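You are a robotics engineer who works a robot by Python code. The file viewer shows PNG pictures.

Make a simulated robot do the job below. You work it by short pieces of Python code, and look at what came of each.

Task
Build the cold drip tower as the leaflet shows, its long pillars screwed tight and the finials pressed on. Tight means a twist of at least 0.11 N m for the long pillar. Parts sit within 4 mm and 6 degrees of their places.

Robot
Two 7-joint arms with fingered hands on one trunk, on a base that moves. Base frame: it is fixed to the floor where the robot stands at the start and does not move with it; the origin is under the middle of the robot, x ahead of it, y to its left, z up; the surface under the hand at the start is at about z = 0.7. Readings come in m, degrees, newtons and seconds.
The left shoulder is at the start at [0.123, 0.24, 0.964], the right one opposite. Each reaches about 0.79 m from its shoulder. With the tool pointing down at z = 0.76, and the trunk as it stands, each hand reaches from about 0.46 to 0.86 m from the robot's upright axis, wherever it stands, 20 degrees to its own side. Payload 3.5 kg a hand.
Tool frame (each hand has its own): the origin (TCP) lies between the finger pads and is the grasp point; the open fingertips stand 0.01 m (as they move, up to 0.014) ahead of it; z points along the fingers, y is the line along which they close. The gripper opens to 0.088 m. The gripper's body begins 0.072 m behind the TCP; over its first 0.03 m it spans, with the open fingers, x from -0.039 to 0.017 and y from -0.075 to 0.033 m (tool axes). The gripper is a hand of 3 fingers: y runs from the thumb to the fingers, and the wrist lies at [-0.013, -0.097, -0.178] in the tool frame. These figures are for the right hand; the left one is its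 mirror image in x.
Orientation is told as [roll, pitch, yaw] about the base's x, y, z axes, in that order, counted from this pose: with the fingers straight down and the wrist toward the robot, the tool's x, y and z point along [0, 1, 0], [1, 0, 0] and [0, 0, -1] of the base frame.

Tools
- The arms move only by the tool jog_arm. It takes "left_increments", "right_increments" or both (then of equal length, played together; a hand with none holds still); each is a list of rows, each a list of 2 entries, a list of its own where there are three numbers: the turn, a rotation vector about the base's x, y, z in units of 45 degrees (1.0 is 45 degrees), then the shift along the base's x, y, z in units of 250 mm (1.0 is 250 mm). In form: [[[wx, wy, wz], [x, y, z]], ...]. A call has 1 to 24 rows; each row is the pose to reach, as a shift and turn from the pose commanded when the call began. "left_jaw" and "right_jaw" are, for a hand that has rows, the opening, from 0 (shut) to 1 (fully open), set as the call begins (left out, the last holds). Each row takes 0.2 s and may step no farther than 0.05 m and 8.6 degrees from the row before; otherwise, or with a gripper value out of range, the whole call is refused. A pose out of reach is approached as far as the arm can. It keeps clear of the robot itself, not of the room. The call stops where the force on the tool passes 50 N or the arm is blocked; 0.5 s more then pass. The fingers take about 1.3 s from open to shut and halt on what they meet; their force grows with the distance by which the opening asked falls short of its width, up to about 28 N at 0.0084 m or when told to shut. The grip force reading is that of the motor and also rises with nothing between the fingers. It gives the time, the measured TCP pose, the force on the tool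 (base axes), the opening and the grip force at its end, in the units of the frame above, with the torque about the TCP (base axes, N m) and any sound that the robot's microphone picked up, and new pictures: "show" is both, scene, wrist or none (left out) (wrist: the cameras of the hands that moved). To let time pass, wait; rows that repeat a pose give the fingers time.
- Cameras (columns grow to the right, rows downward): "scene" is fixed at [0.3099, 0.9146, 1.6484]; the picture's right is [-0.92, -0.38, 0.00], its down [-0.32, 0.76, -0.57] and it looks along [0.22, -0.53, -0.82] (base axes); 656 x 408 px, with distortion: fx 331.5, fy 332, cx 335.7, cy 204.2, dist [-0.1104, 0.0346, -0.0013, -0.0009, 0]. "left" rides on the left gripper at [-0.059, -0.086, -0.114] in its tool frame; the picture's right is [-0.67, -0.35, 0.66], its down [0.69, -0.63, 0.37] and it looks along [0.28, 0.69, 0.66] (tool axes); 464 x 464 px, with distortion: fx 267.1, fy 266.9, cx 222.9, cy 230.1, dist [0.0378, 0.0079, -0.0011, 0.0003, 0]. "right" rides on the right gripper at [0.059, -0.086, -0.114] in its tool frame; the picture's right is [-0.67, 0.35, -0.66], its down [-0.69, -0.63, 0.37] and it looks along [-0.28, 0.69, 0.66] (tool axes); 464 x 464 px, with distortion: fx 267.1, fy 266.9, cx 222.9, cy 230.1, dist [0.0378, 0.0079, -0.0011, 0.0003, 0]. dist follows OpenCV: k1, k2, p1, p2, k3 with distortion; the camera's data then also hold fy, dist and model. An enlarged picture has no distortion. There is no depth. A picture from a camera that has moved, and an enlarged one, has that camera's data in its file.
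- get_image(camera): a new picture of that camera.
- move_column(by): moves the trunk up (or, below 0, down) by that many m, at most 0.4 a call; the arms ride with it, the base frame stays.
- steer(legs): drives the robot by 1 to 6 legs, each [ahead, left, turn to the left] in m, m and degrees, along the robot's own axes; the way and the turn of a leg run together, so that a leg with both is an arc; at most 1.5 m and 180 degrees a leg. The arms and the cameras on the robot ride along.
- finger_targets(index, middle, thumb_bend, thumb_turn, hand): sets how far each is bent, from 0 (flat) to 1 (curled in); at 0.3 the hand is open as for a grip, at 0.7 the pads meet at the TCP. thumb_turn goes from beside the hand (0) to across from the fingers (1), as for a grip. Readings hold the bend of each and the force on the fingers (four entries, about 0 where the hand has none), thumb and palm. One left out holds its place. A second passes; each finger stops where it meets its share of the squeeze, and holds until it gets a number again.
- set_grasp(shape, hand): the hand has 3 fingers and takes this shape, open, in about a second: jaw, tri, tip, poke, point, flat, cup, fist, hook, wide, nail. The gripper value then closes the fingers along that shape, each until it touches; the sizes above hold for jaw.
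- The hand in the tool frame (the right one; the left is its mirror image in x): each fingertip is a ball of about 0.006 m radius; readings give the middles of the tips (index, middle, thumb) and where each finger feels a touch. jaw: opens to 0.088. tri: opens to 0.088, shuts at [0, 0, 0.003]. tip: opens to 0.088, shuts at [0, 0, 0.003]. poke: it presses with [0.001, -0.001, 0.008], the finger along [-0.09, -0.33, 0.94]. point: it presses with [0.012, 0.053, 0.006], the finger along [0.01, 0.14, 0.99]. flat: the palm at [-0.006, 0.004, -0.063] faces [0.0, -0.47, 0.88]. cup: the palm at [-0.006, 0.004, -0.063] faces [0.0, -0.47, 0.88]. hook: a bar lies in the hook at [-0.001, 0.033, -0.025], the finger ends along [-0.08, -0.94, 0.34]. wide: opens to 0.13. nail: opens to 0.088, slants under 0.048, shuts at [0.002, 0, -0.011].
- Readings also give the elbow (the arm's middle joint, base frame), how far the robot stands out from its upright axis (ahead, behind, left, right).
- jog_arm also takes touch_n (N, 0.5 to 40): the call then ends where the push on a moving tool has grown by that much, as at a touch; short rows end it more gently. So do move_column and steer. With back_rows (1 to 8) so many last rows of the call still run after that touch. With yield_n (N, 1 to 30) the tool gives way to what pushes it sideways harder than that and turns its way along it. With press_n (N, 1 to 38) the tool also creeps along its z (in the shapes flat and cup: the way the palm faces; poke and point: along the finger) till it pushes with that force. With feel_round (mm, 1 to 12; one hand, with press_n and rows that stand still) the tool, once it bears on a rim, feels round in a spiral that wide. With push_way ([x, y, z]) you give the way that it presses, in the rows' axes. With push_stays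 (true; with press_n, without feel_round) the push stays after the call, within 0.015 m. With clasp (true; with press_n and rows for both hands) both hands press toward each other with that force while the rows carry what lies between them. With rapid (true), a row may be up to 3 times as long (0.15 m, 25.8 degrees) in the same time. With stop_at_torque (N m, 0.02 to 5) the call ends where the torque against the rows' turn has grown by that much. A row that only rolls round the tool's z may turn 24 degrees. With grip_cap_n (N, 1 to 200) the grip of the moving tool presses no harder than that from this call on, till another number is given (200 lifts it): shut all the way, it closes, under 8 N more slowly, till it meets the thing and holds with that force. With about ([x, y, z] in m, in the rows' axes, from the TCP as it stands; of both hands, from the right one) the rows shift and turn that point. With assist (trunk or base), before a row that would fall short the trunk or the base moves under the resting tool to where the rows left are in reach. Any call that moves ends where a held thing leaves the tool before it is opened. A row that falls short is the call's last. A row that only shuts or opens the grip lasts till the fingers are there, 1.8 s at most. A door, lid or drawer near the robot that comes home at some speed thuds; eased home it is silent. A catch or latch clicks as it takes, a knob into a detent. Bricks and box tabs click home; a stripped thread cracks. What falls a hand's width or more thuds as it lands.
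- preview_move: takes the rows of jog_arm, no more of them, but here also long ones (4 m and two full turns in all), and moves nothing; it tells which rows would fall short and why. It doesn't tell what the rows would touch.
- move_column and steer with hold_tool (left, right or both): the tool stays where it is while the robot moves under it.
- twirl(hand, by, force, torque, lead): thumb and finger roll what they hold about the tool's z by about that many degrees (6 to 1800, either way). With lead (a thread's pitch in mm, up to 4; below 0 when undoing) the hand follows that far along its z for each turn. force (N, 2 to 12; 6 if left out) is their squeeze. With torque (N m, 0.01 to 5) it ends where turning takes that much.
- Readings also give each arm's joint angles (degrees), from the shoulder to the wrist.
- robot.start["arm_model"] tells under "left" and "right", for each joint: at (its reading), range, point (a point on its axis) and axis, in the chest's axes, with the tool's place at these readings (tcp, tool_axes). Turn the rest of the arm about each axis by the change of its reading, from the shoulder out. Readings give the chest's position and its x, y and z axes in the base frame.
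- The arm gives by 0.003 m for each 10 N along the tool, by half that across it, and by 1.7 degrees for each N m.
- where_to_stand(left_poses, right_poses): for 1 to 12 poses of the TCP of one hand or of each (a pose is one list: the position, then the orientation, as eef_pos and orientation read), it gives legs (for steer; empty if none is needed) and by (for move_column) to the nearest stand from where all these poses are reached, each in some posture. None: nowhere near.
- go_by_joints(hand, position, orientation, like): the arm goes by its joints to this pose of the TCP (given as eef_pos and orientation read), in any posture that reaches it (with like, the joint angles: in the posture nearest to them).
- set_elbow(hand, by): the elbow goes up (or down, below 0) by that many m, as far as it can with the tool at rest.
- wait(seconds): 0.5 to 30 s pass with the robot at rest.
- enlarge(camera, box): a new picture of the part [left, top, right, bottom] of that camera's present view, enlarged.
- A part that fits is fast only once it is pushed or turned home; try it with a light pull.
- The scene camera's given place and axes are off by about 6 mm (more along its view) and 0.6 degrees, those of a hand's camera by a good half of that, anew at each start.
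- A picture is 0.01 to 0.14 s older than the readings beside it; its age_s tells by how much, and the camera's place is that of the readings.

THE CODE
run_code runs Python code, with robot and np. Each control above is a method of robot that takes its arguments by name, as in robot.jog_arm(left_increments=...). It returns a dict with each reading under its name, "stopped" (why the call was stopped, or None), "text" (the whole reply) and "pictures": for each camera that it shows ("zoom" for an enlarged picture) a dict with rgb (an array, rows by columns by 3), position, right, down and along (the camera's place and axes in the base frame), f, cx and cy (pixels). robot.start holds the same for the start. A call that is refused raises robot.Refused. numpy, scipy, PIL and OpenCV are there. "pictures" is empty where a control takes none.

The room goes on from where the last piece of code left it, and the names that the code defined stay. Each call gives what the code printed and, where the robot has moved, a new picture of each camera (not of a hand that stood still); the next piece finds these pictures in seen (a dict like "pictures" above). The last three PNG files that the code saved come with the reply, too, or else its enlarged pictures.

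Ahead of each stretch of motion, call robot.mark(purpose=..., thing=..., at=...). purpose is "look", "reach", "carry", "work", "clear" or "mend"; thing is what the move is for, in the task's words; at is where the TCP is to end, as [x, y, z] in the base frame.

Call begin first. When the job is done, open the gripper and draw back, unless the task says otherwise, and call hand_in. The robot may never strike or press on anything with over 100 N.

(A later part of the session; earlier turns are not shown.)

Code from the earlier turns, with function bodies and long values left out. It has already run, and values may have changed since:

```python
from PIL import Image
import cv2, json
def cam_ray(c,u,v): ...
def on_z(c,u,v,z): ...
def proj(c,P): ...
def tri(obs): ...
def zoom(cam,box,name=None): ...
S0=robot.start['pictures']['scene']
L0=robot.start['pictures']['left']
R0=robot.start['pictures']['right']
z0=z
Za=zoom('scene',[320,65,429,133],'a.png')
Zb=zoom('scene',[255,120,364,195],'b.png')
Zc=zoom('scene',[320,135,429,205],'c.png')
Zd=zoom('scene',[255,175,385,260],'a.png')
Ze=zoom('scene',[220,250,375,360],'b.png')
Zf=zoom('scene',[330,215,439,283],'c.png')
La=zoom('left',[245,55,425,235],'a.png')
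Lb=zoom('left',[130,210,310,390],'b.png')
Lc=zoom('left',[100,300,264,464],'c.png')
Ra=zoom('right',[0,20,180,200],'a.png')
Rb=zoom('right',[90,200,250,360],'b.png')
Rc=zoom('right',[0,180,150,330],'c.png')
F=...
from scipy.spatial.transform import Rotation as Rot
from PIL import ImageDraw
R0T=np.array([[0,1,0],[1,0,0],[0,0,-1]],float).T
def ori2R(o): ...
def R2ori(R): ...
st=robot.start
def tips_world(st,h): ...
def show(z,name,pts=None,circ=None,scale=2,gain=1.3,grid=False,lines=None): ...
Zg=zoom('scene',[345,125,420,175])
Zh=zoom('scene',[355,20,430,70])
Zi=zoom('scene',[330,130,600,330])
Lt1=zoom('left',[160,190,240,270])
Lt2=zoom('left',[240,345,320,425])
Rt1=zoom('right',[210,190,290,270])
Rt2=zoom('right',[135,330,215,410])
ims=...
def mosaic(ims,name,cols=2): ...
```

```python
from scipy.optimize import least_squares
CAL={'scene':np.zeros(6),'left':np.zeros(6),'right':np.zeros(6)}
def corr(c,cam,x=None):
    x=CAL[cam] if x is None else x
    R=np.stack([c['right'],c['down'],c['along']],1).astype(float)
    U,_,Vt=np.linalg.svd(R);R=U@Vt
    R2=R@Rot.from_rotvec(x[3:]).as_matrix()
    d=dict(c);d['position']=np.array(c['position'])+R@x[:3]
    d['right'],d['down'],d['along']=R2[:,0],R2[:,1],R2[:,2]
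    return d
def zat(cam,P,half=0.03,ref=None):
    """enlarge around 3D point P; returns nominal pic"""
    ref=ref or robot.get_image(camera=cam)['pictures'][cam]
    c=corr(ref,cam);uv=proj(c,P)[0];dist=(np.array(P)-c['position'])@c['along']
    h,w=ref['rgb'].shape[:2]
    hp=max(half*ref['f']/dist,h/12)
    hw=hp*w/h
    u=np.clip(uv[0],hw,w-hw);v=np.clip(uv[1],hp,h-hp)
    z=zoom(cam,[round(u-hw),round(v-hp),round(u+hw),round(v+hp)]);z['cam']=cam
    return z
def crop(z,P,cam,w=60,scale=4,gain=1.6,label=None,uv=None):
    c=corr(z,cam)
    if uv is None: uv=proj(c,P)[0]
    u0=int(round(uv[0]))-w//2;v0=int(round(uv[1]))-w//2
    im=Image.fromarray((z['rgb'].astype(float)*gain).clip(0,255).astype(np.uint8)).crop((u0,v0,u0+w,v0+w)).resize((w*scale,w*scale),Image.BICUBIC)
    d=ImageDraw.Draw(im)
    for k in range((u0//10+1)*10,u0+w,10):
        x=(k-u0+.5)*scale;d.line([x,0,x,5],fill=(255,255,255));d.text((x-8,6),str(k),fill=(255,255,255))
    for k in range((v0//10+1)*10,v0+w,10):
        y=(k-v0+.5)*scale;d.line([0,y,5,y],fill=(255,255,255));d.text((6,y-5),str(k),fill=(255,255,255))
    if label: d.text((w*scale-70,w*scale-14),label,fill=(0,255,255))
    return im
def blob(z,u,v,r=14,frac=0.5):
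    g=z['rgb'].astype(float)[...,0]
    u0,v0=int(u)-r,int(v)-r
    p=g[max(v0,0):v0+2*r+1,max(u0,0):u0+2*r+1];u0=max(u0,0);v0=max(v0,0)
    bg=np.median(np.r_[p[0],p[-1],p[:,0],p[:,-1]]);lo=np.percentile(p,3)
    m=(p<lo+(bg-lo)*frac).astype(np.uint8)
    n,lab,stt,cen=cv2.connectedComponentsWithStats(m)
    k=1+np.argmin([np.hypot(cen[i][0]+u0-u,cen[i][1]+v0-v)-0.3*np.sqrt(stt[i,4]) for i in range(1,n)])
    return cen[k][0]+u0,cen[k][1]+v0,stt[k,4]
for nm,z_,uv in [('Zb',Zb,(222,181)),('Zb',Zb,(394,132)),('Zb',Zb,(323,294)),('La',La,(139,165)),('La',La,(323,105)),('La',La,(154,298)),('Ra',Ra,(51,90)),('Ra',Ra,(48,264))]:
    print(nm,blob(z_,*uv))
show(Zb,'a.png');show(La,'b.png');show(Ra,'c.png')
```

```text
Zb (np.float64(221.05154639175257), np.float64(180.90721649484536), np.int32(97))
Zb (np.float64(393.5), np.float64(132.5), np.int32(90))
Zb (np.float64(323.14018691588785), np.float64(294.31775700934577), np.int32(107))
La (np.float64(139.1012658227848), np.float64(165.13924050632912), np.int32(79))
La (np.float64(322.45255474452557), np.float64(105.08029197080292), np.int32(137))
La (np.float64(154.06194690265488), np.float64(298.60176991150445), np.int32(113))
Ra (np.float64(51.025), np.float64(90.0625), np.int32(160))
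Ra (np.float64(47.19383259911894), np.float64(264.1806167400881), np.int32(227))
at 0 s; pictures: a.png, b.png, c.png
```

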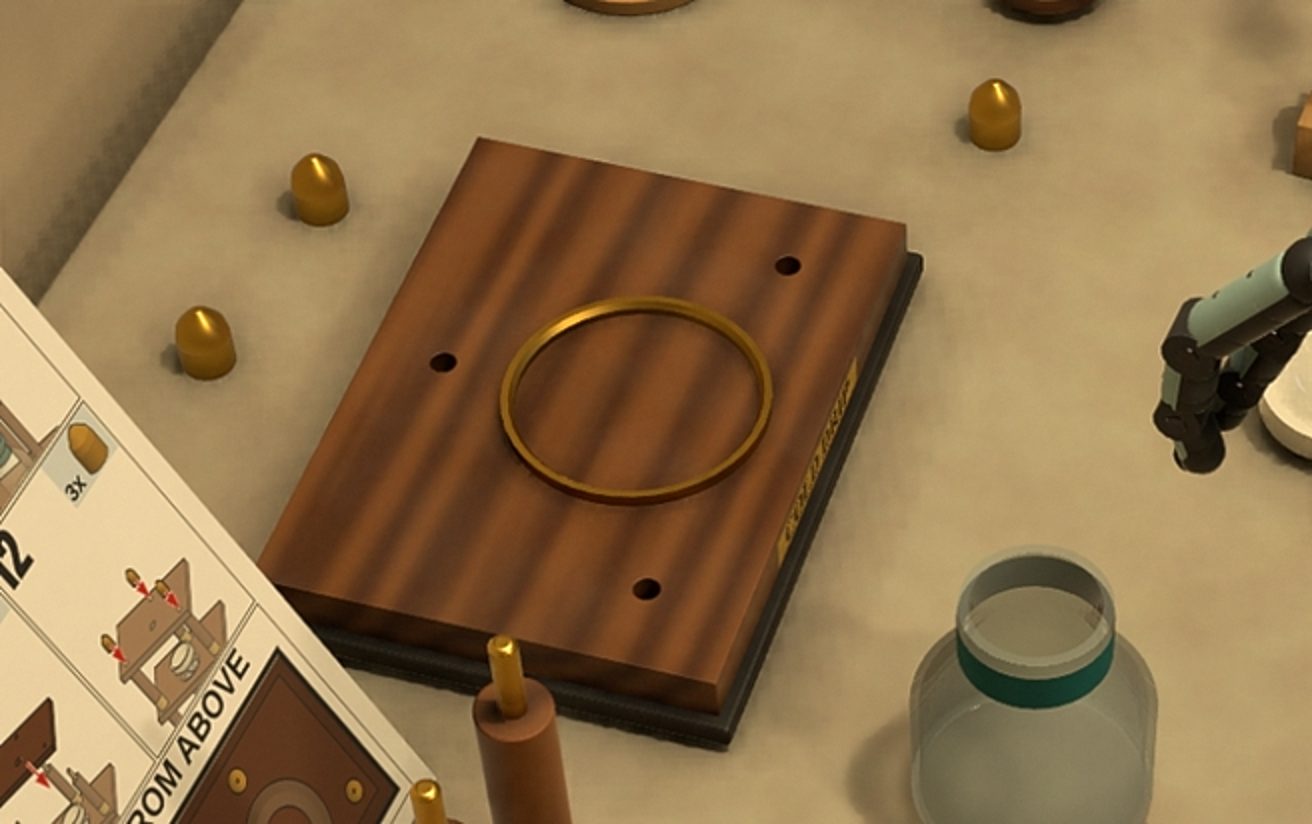

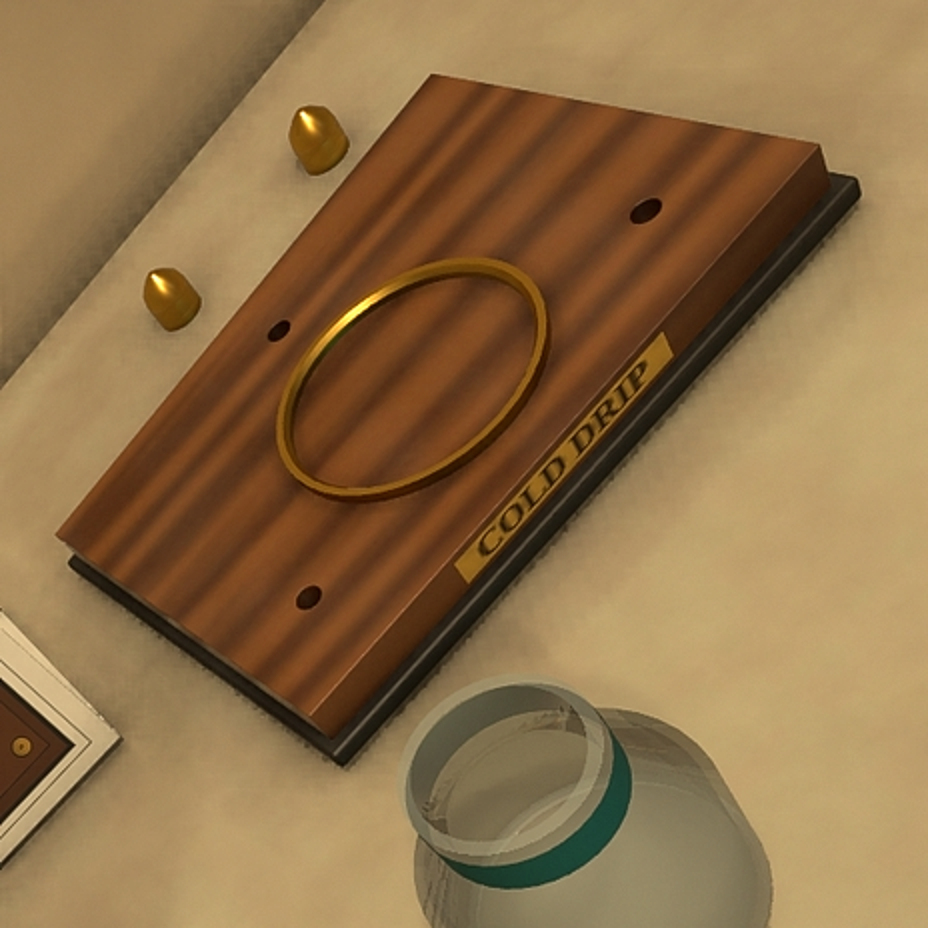

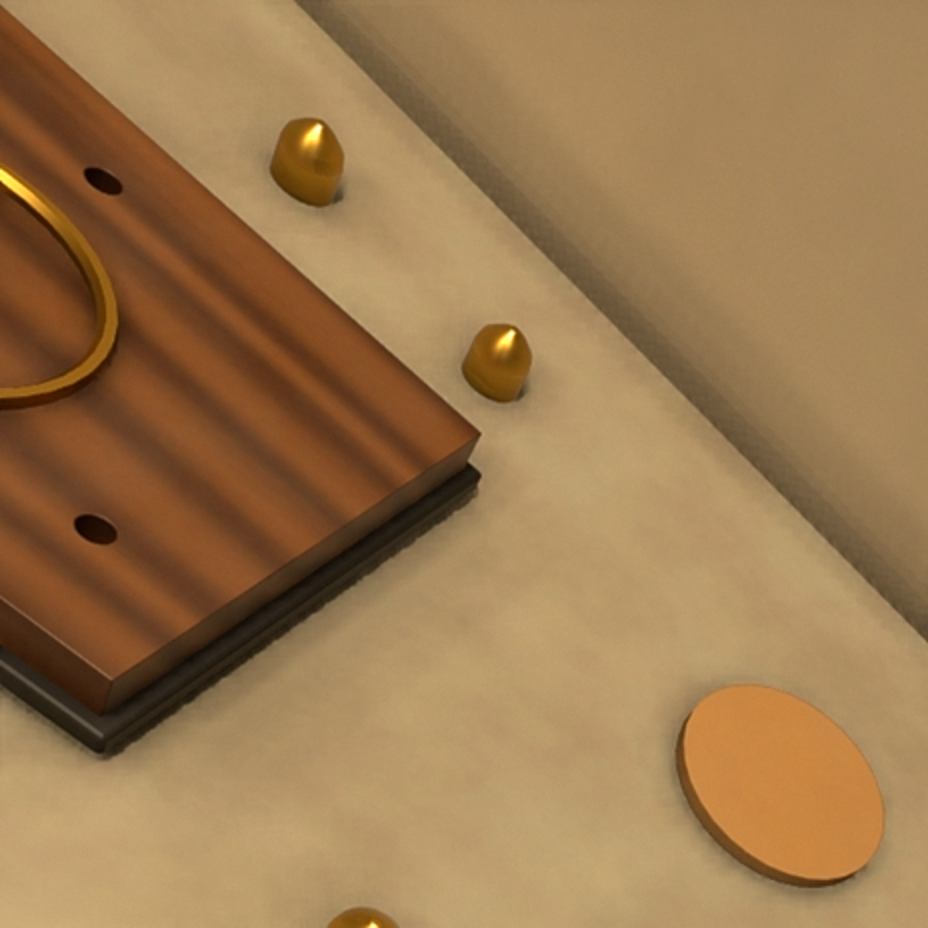

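```python
Ld=zoom('left',[290,365,380,455]); Le=zoom('left',[360,0,464,104]); Zj=zoom('scene',[280,90,385,156])
mosaic([show(Ld,None,scale=2),show(Le,None,scale=2)],'a.png')
show(Zj,'b.png')
show(Zf,'c.png')
```

```text
at 0 s; pictures: a.png, b.png, c.png
```

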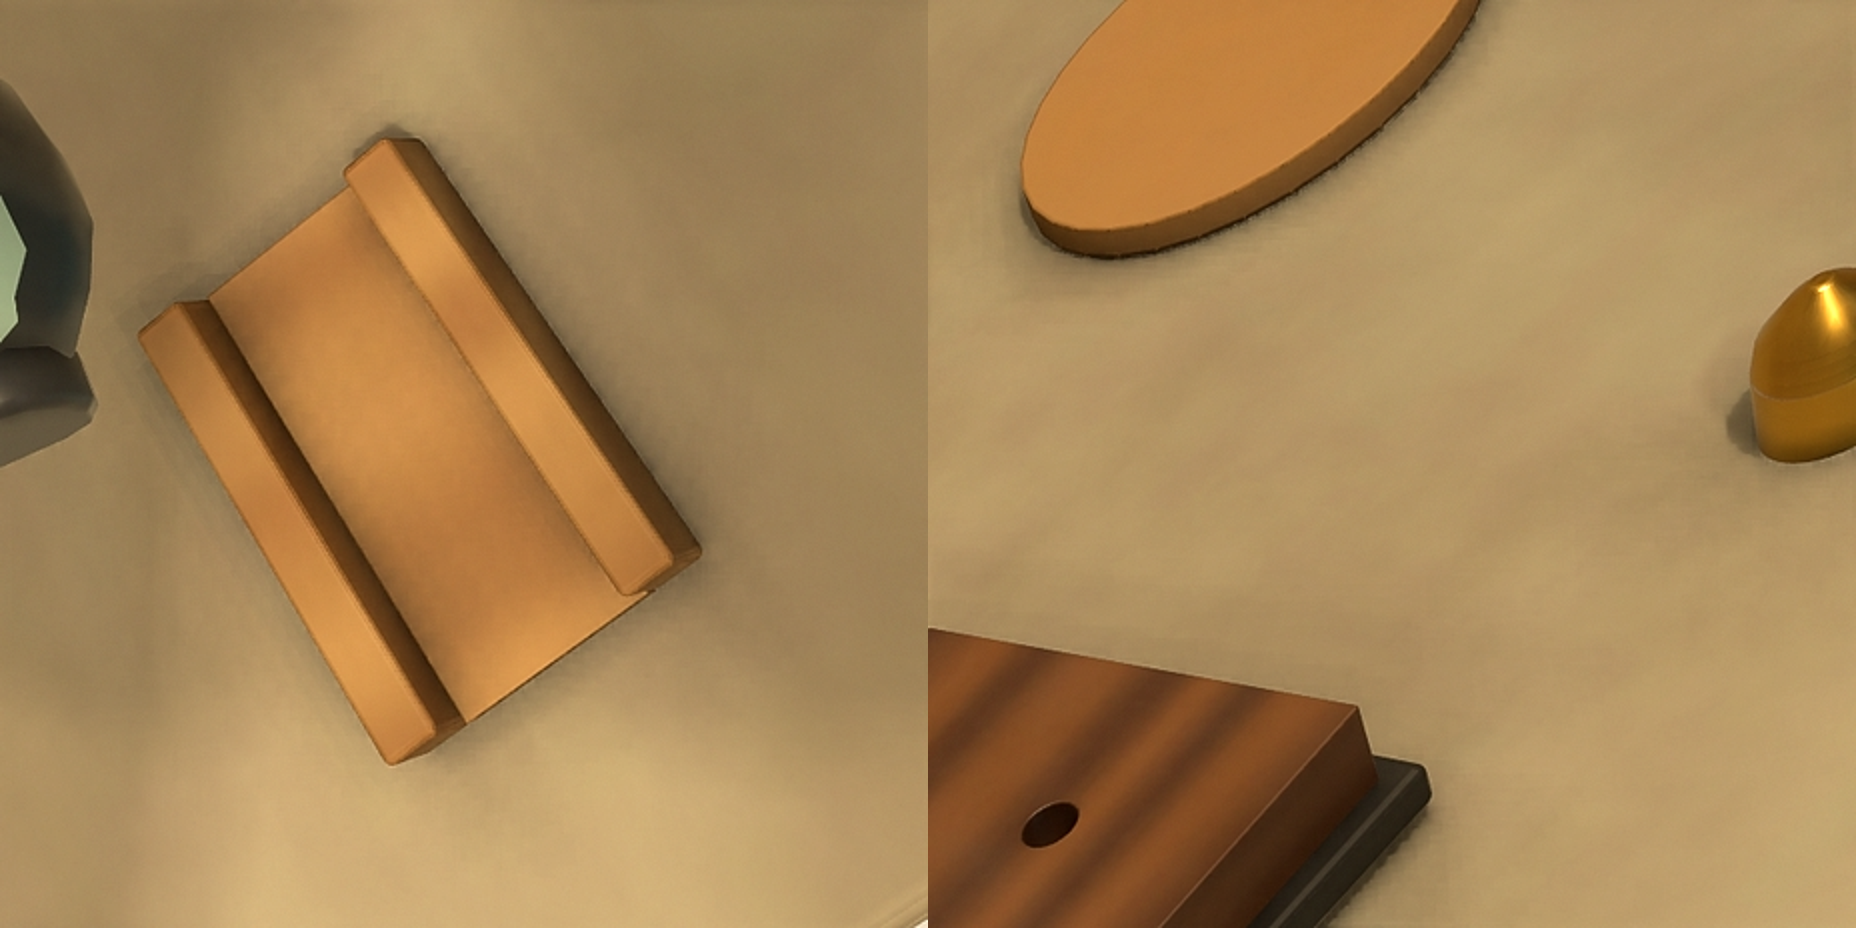

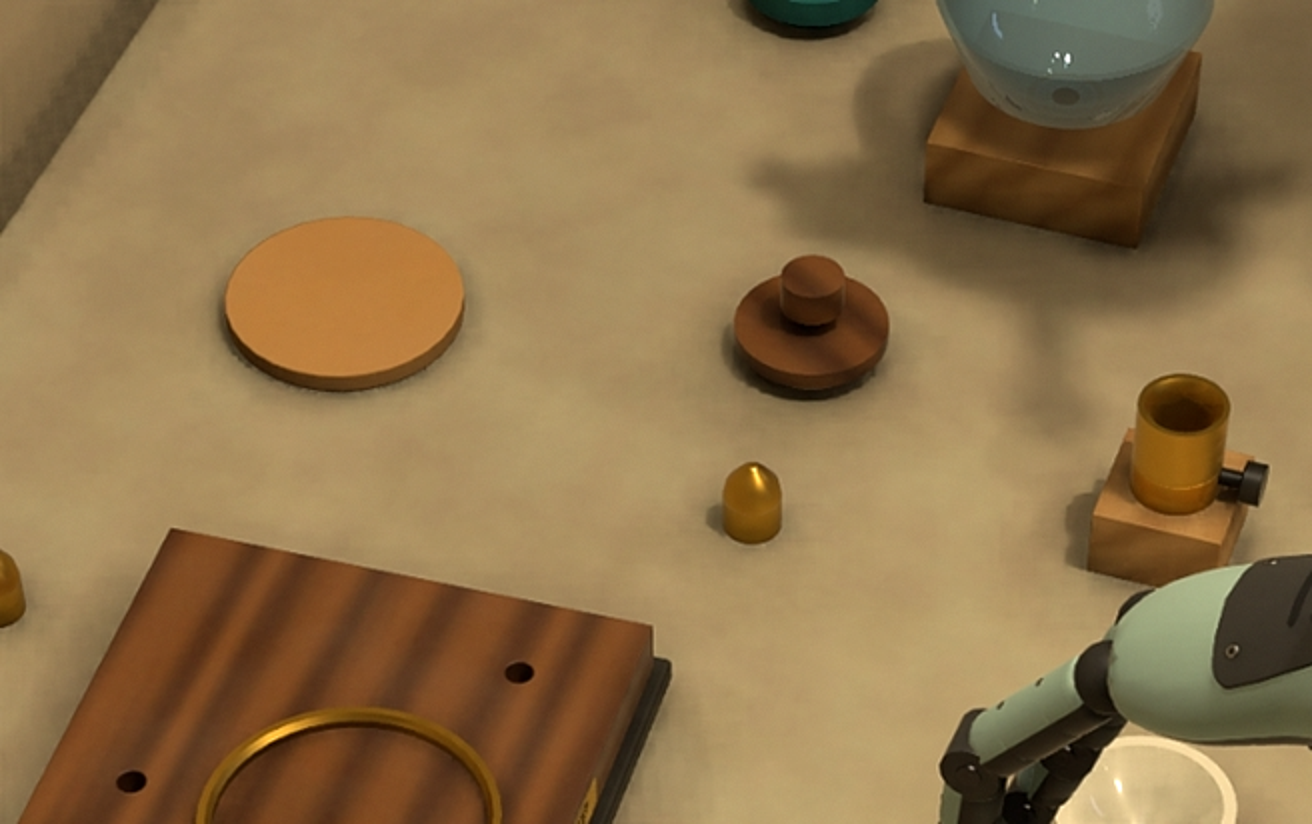

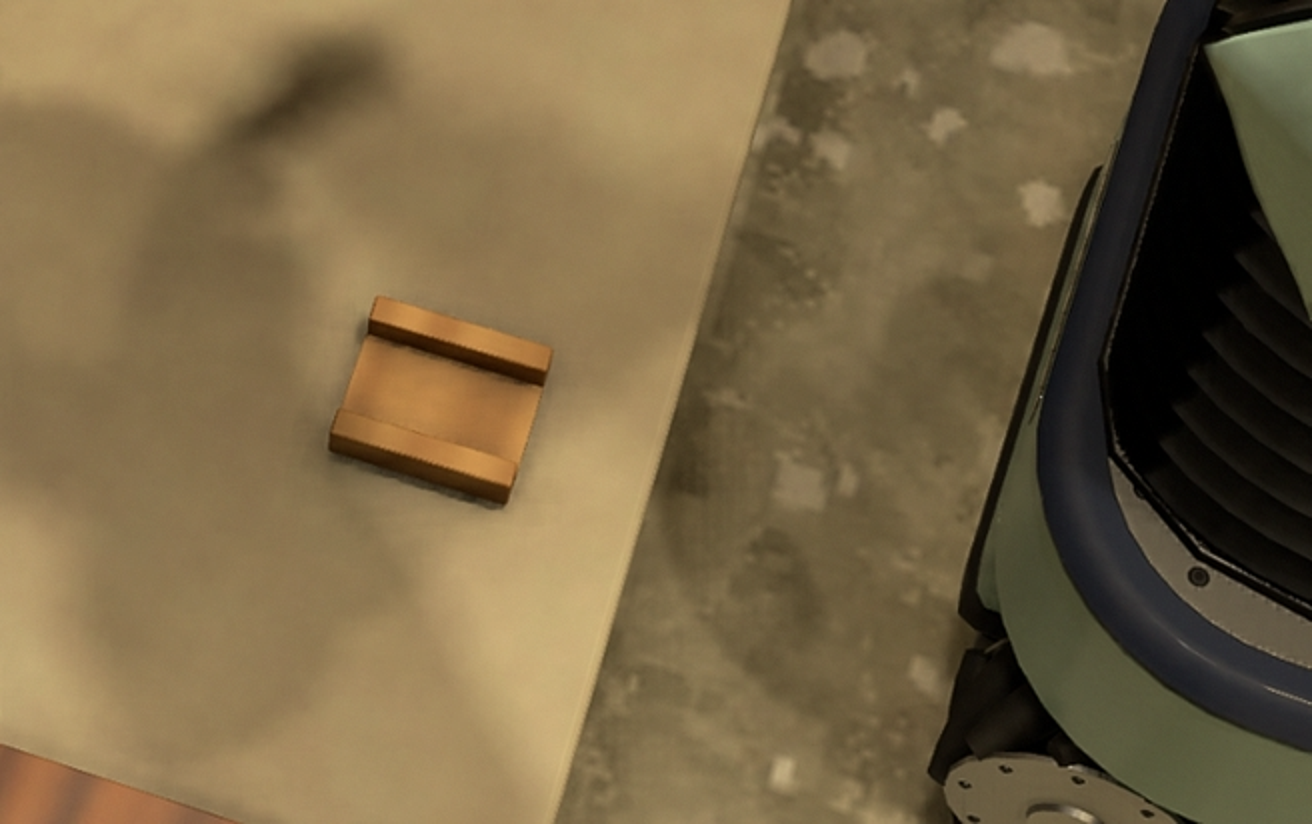

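```python
mosaic([show(Lb,None,scale=2),show(Lc,None,scale=2)],'a.png')
show(Ze,'b.png')
show(Zd,'c.png')
```

```text
at 0 s; pictures: a.png, b.png, c.png
```

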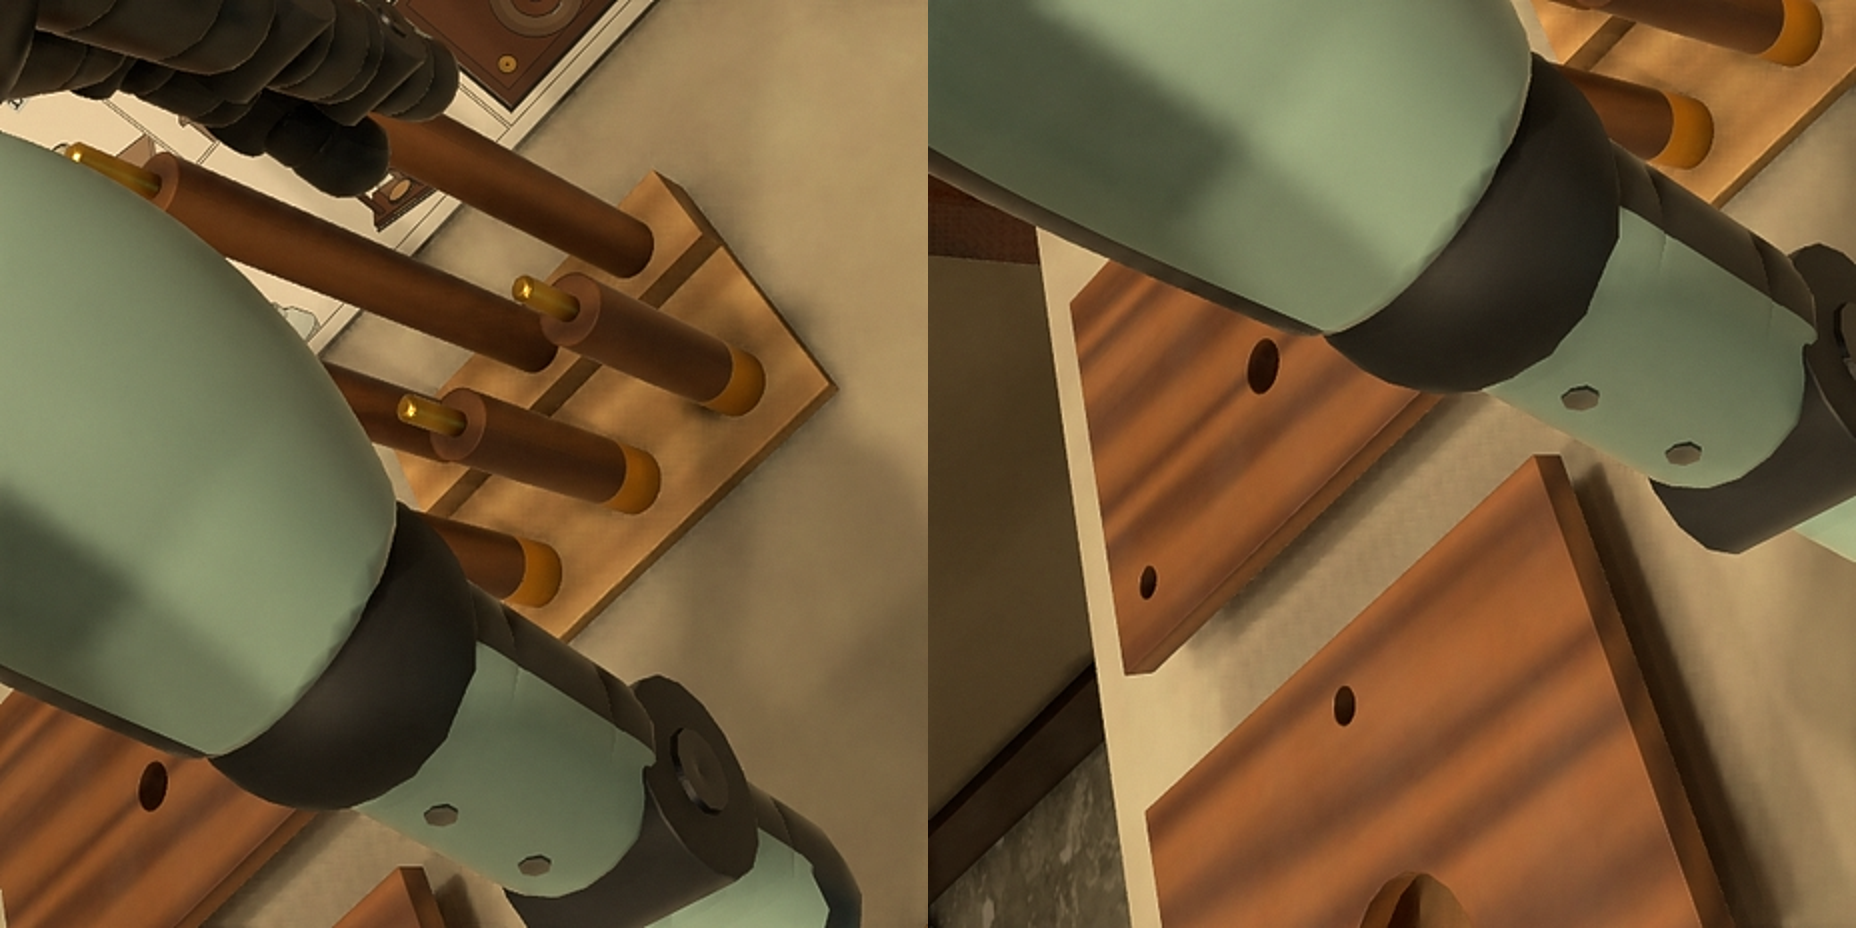

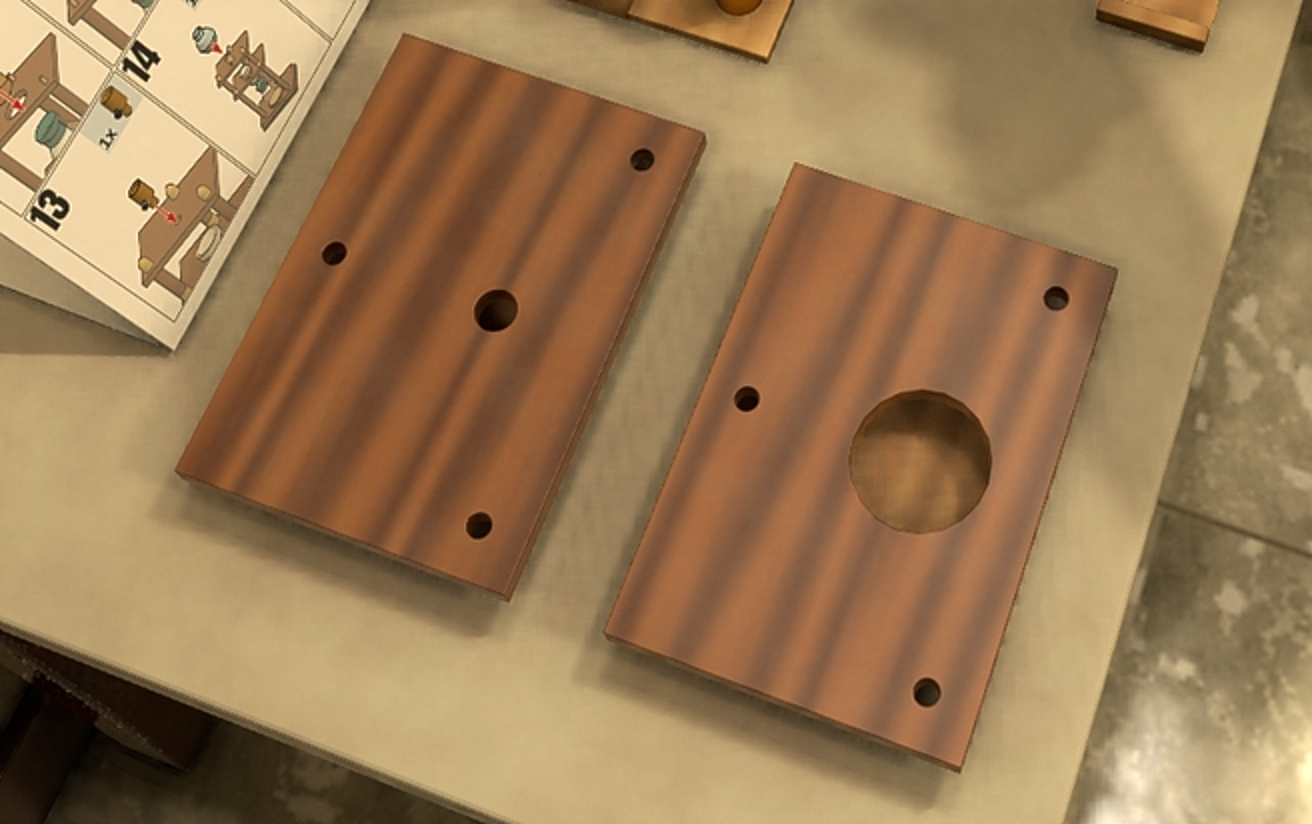

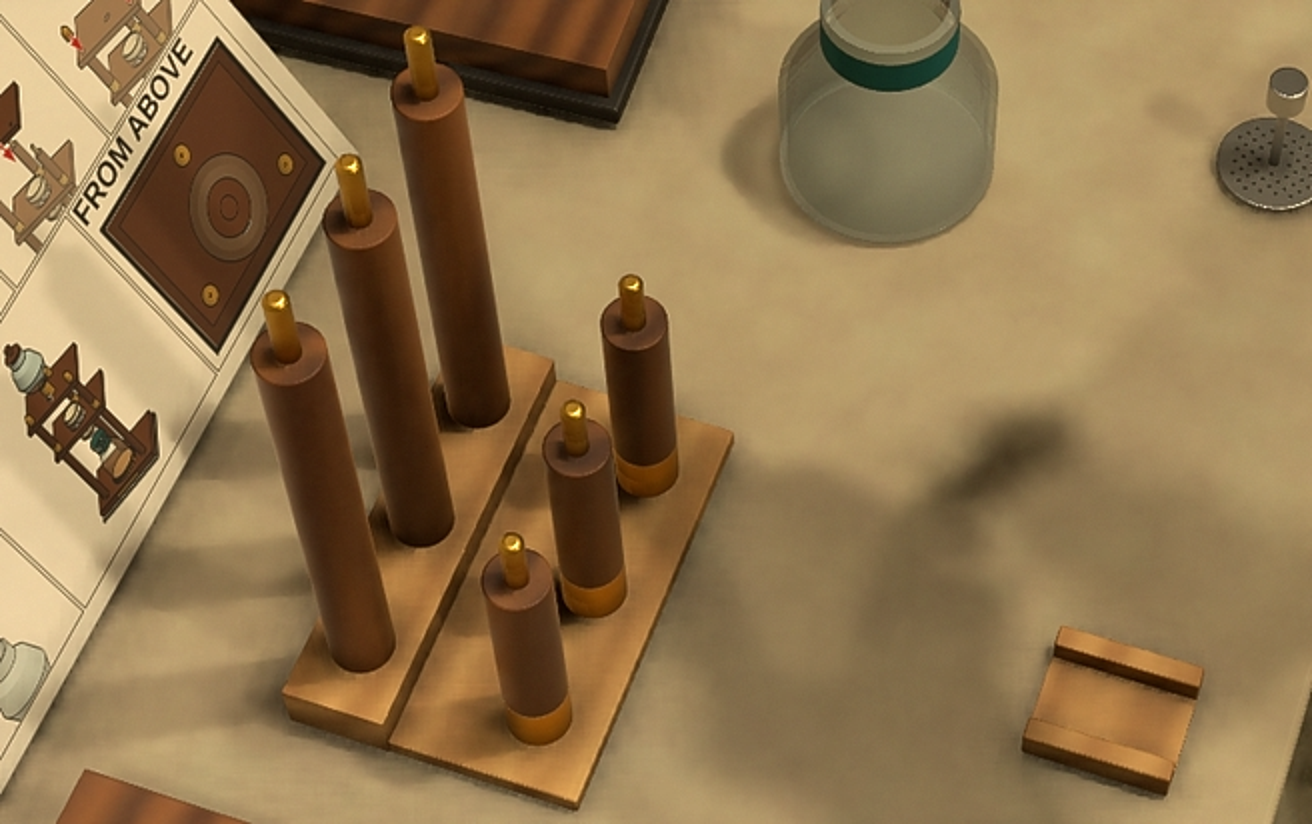

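```python
for z_ in [Za,Zb,Zc,Zd,Ze,Zf,Zg,Zh,Zi,Zj,z0,S0]: z_['cam']='scene'
for z_ in [La,Lb,Lc,Ld,Le,Lt1,Lt2,L0]: z_['cam']='left'
for z_ in [Ra,Rb,Rc,Rt1,Rt2,R0]: z_['cam']='right'
def p2(x,y,s=2): return ((x+.5)/s-.5,(y+.5)/s-.5)
OBS=[];KNOWN={};ZG=[];XYG=[]
def ob(n,z,uv,s=1.0): OBS.append((n,z,float(uv[0]),float(uv[1]),s))
def bl(n,z,u,v,r=14,s=0.6): b=blob(z,u,v,r);ob(n,z,b[:2],s)
for n,z_,uv in [('h_b',Zb,(222,181)),('h_r',Zb,(394,132)),('h_l',Zb,(323,294)),('h_b',La,(139,165)),('h_r',La,(323,105)),('h_l',La,(154,298)),('h_b',Ra,(51,90)),('h_r',Ra,(48,264))]: bl(n,z_,*uv)
ob('h_r',Le,p2(1050-928,825))
ob('c_fr',Zb,p2(478,137));ob('c_fr',La,p2(432,74));ob('c_fr',Ra,p2(481,433))
ob('c_nr',Zb,p2(906,224));ob('c_nr',La,p2(820,143));ob('c_nr',Ra,p2(111,681));ob('c_nr',Le,p2(1357-928,705))
ob('c_nl',Zb,p2(716,682));ob('c_nl',La,p2(307,718))
ob('c_fl',La,p2(55,536))
ZG.append(['h_b','h_r','h_l','c_fr','c_nr','c_nl','c_fl'])
ob('cr1',Zf,p2(376,296),1.5);ob('cr1',Ld,p2(386,138),2)
ob('cr2',Zf,p2(553,347),1.5);ob('cr2',Ld,p2(675,563),2)
ob('cr3',Zf,p2(510,488),1.5);ob('cr3',Ld,p2(390,767),2)
ob('cr4',Zf,p2(330,435),1.5);ob('cr4',Ld,p2(137,336),2)
ZG.append(['cr1','cr2','cr3','cr4'])
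ob('sp1',Zd,p2(631,283));ob('sp1',Lb,p2(523,289))
ob('sp2',Zd,p2(573,408));ob('sp2',Lb,p2(408,409))
ob('sp3',Zd,p2(512,541))
ZG.append(['sp1','sp2','sp3'])
ob('sp1s',Zd,p2(634,321));ob('sp1s',Lb,p2(569,310));ob('sp2s',Zd,p2(576,447));ob('sp2s',Lb,p2(457,425));ob('sp3s',Zd,p2(517,579))
ZG.append(['sp1s','sp2s','sp3s']);XYG+= [['sp1','sp1s'],['sp2','sp2s'],['sp3','sp3s']]
ob('lp1',Zd,p2(417,35));ob('lp2',Zd,p2(348,162));ob('lp3',Zd,p2(275,299));ob('lp2',Lb,p2(75,155),1.5)
ob('lp1s',Zd,p2(427,90));ob('lp2s',Zd,p2(360,218));ob('lp3s',Zd,p2(289,352))
ZG+=[['lp1','lp2','lp3'],['lp1s','lp2s','lp3s']];XYG+=[['lp1','lp1s'],['lp2','lp2s'],['lp3','lp3s']]
ob('rk1',Zd,p2(734,431));ob('rk1',Lb,p2(833,386))
ob('lf1',Zd,p2(286,163));ob('lf1',Lt1,(368,51));  
OBS.pop();OBS.pop()
ob('lf1',Zd,p2(210,295));ob('lf1',Lt1,(395.5,184.5));ob('lf2',Zd,p2(182,156));ob('lf2',Lt1,(369,51.5))
ob('t_c',Ze,p2(495,310));ob('t_c',Lc,p2(1263-928,366))
ob('t_l',Ze,p2(479,525));ob('t_l',Lc,p2(1148-928,582))
ob('t_r',Ze,p2(642,159));ob('t_b',Ze,p2(334,253))
ob('t_fr',Ze,p2(404,33));ob('t_nr',Ze,p2(705,132));ob('t_nl',Ze,p2(508,596));ob('t_fl',Ze,p2(175,469))
ob('t_nl',Lc,p2(1125-928,675));ob('t_fl',Lc,p2(1070-928,302))
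ZG.append(['t_c','t_l','t_r','t_b','t_fr','t_nr','t_nl','t_fl'])
ob('m_b',Ze,p2(747,398));ob('m_b',Lc,p2(1344-928,705));ob('m_r',Ze,p2(1056,298));ob('m_l',Ze,p2(927,692));ob('m_c',Ze,p2(920,461))
ob('m_fr',Ze,p2(795,162));ob('m_fr',Lc,p2(1535-928,455));ob('m_fl',Ze,p2(604,632));ob('m_fl',Lc,p2(1147-928,809));ob('m_nr',Ze,p2(1118,267));ob('m_nl',Ze,p2(962,767))
ZG.append(['m_b','m_r','m_l','m_c','m_fr','m_fl','m_nr','m_nl'])
ob('lidtop',Zj,p2(813,275));ob('lidtop',Rb,(114,99.5));
ob('valvetop',Zj,p2(1183,402));ob('valvetop',Rc,(84,316.5),1.5)
ob('coaster',Zj,p2(345,297));ob('coaster',Ra,p2(783,782),1.5)
ob('fin3t',Zj,p2(753,466),1.5);ob('fin3t',Rc,(227,62),1.5)
ob('globetop',Za,(282,77),1.5);ob('globetop',Rb,(365,277),2)
ob('carafetop',Zb,p2(1036,611),1);ob('carafetop',La,p2(508,772),1.5)
tl=tips_world(st,'left');trr=tips_world(st,'right')
for i in range(3): KNOWN['L0t%d'%i]=(tl[i],0.0007);KNOWN['R0t%d'%i]=(trr[i],0.0007)
ob('L0t0',Lt1,(295,202),5);ob('L0t1',Lt1,(215,285),5);ob('L0t2',Lt2,(262,245),12)
ob('R0t0',Rt1,(138,202),5);ob('R0t1',Rt1,(213,282),5);ob('R0t2',Rt2,(200,232),12)
ob('L0t1',Zg,p2(275,592),2.5);ob('L0t0',Zg,p2(310,530),3);ob('L0t2',Zg,p2(866,720),2.5)
ob('R0t0',Zh,p2(403,630),2.5);ob('R0t2',Zh,p2(816,708),2.5)
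PT={}
def solve(verbose=True,sel=None):
    names=sorted({o[0] for o in OBS})
    for n in names:
        if n in PT: continue
        if n in KNOWN: PT[n]=np.array(KNOWN[n][0]);continue
        oo=[(corr(z,z['cam']),u,v) for m,z,u,v,s in OBS if m==n]
        if len({tuple(np.round(o[0]['position'],3)) for o in oo})>1: PT[n]=tri(oo)[0]
    for n in names:
        if n not in PT:
            zz=[PT[m][2] for g in ZG if n in g for m in g if m in PT]
            m,z,u,v,s=[o for o in OBS if o[0]==n][0]
            PT[n]=on_z(corr(z,z['cam']),u,v,np.mean(zz) if zz else 0.8)
    idx={n:18+3*i for i,n in enumerate(names)}
    cams=['scene','left','right']
    pics={};
    for k,o in enumerate(OBS): pics.setdefault(id(o[1]),(o[1],[]))[1].append(k)
    poses={}
    for z,_ in pics.values():
        if z['cam']!='scene': poses.setdefault((z['cam'],)+tuple(np.round(z['position'],5)),len(poses))
    n0=18+3*len(names)
    x0=np.r_[np.concatenate([CAL[c] for c in cams]),np.concatenate([PT[n] for n in names]),np.zeros(6*len(poses))]
    uvs=np.array([[o[2],o[3]] for o in OBS]);sg=np.array([o[4] for o in OBS])
    def res(x,raw=False):
        e=np.zeros((len(OBS),2))
        for z,ks in pics.values():
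            j=cams.index(z['cam']);xc=x[6*j:6*j+6]
            if j: q=n0+6*poses[(z['cam'],)+tuple(np.round(z['position'],5))];xc=xc+x[q:q+6]
            c=corr(z,z['cam'],xc)
            P=np.array([x[idx[OBS[k][0]]:idx[OBS[k][0]]+3] for k in ks])
            e[ks]=proj(c,P)-uvs[ks]
        if raw: return e
        r=[(e/sg[:,None]).ravel()]
        r.append(x[0:6]/np.array([.006,.006,.01,.01,.01,.01]))
        for j in (1,2): r.append(x[6*j:6*j+6]/np.array([.004,.004,.006,.006,.006,.006]))
        r.append(x[n0:]/np.tile([.0003]*3+[.001]*3,len(poses)))
        for n,(p,s) in KNOWN.items():
            if n in idx: r.append((x[idx[n]:idx[n]+3]-p)/s)
        for g in ZG:
            zz=np.array([x[idx[n]+2] for n in g if n in idx]);r.append((zz-zz.mean())/0.0001)
        for g in XYG:
            pp=np.array([x[idx[n]:idx[n]+2] for n in g if n in idx]);r.append(((pp-pp.mean(0))/0.0002).ravel())
        return np.concatenate(r)
    s=least_squares(res,x0,x_scale=0.001,loss='soft_l1',f_scale=2.0,max_nfev=30)
    x=s.x
    for j,c in enumerate(cams): CAL[c]=x[6*j:6*j+6].copy()
    for n in names: PT[n]=x[idx[n]:idx[n]+3].copy()
    e=res(x,True)
    cov=np.linalg.pinv(s.jac.T@s.jac);sd=np.sqrt(np.diag(cov))
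    for j,c in enumerate(cams): print(c,CAL[c][:3]*1000,np.degrees(CAL[c][3:]),'sd',np.round(sd[6*j:6*j+3]*1000,1))
    print('cost',s.cost,len(OBS))
    for k,o in enumerate(OBS):
        if np.linalg.norm(e[k])/o[4]>3: print(' outlier',k,o[0],o[1]['cam'],e[k])
    for n in (sel if sel is not None else names): print(n,PT[n],np.round(sd[idx[n]:idx[n]+3]*1000,1))
solve()
```

```text
scene [ 0.9299 -4.018  -5.0011] [-0.146  -0.0366  0.0102] sd [2.9 2.5 5. ]
left [ 1.1881 -3.0322  2.3693] [-0.1956  0.0728  0.2231] sd [1.  0.9 1.3]
right [ 0.0662 -0.973  -2.9262] [0.1711 0.0321 0.042 ] sd [1.  1.  1.7]
cost 1633.7282336601347 96
 outlier 3 h_b left [2.4682 0.079 ]
 outlier 5 h_l left [2.5417 0.1885]
 outlier 17 c_nl left [ 3.4105 -0.232 ]
 outlier 21 cr2 scene [4.6068 2.7156]
 outlier 37 lp1 scene [ -5.7289 -21.9872]
 outlier 38 lp2 scene [ -6.2853 -18.0494]
 outlier 39 lp3 scene [ -4.4218 -25.2796]
 outlier 40 lp2 left [ 14.1688 -21.1332]
 outlier 41 lp1s scene [ 6.6692 25.834 ]
 outlier 42 lp2s scene [ 6.3293 27.1545]
 outlier 43 lp3s scene [ 5.9648 28.5191]
 outlier 87 L0t2 left [-26.077  -63.3721]
L0t0 [0.4811 0.3245 0.9944] [0.7 0.7 0.6]
L0t1 [0.4816 0.339  0.9937] [0.7 0.9 0.6]
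L0t2 [0.3815 0.3285 0.9945] [0.8 0.8 1. ]
R0t0 [ 0.5943 -0.1575  0.9895] [0.7 0.6 0.6]
R0t1 [ 0.595  -0.1724  0.9889] [0.7 0.6 0.7]
R0t2 [ 0.4949 -0.1624  0.9905] [0.7 0.6 0.7]
c_fl [0.8316 0.2866 0.7258] [3.2 1.7 1.9]
c_fr [0.851  0.0644 0.7258] [2.5 1.4 1.9]
c_nl [0.6623 0.2667 0.7258] [1.8 1.3 1.9]
c_nr [0.6867 0.0462 0.7258] [1.7 1.2 1.9]
carafetop [0.5579 0.244  0.7869] [1.4 1.1 1.9]
coaster [ 0.8612 -0.0853  0.6995] [2.8 2.1 2.9]
cr1 [0.4259 0.4132 0.716 ] [1.4 1.5 2. ]
cr2 [0.3761 0.4102 0.7147] [1.4 1.5 2.1]
cr3 [0.3737 0.454  0.7154] [1.4 1.6 2. ]
cr4 [0.4235 0.4572 0.7154] [1.5 1.7 2. ]
fin3t [ 0.6873 -0.0393  0.7198] [1.9 1.3 2.4]
globetop [ 0.6579 -0.2649  0.8235] [2.3 2.8 3.1]
h_b [0.8114 0.1709 0.7258] [2.3 1.4 1.9]
h_l [0.7007 0.2381 0.7258] [1.9 1.2 1.9]
h_r [0.7183 0.0819 0.7258] [1.8 1.2 1.9]
lf1 [0.7467 0.4123 0.7316] [2.2 1.7 2. ]
lf2 [0.7684 0.382  0.7655] [2.2 1.5 1.9]
lidtop [ 0.7009 -0.1291  0.726 ] [2.  1.4 2.4]
lp1 [0.6554 0.3975 0.9213] [13.1 24.6 10.3]
lp1s [0.6705 0.369  0.8043] [18.8 32.2 43.1]
lp2 [0.6513 0.4504 0.9213] [ 6.2 10.  10.3]
lp2s [0.6671 0.425  0.8043] [17.  27.7 43.1]
lp3 [0.6493 0.4965 0.9213] [13.9 24.7 10.3]
lp3s [0.6641 0.4805 0.8043] [17.9 27.2 43.1]
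m_b [0.4882 0.6787 0.7449] [1.7 2.6 2. ]
m_c [0.4173 0.6751 0.7449] [1.7 2.7 2. ]
m_fl [0.5003 0.7767 0.7449] [1.9 3.2 2. ]
m_fr [0.5112 0.582  0.7449] [1.6 2.2 2. ]
m_l [0.3829 0.7499 0.7449] [1.8 3.  2. ]
m_nl [0.3618 0.7681 0.7449] [1.9 3.1 2. ]
m_nr [0.3742 0.5744 0.7449] [1.6 2.3 2. ]
m_r [0.3924 0.5957 0.7449] [1.6 2.4 2. ]
rk1 [0.5592 0.3823 0.709 ] [1.6 1.5 2.2]
sp1 [0.5814 0.4085 0.8251] [1.3 1.3 1.4]
sp1s [0.5814 0.4085 0.8028] [1.3 1.3 1.4]
sp2 [0.5786 0.4587 0.824 ] [1.4 1.5 1.4]
sp2s [0.5786 0.4588 0.8028] [1.4 1.5 1.4]
sp3 [0.5752 0.5085 0.8245] [1.5 1.7 1.4]
sp3s [0.5752 0.5086 0.8028] [1.5 1.7 1.4]
t_b [0.6651 0.6901 0.7463] [2.4 2.9 2.1]
t_c [0.5952 0.6845 0.7469] [1.9 2.8 2.1]
t_fl [0.6779 0.7864 0.7457] [2.4 3.3 2.2]
t_fr [0.6879 0.595  0.7463] [2.3 2.6 2.1]
t_l [0.5609 0.7604 0.7463] [1.9 3.1 2.1]
t_nl [0.5394 0.7787 0.7463] [2.  3.2 2.1]
t_nr [0.5509 0.5864 0.7463] [1.8 2.5 2.1]
t_r [0.5695 0.607  0.7463] [1.9 2.5 2.1]
valvetop [ 0.5535 -0.0834  0.7568] [1.3 1.2 2.1]
at 0 s; pictures: none, as the robot has not moved
```

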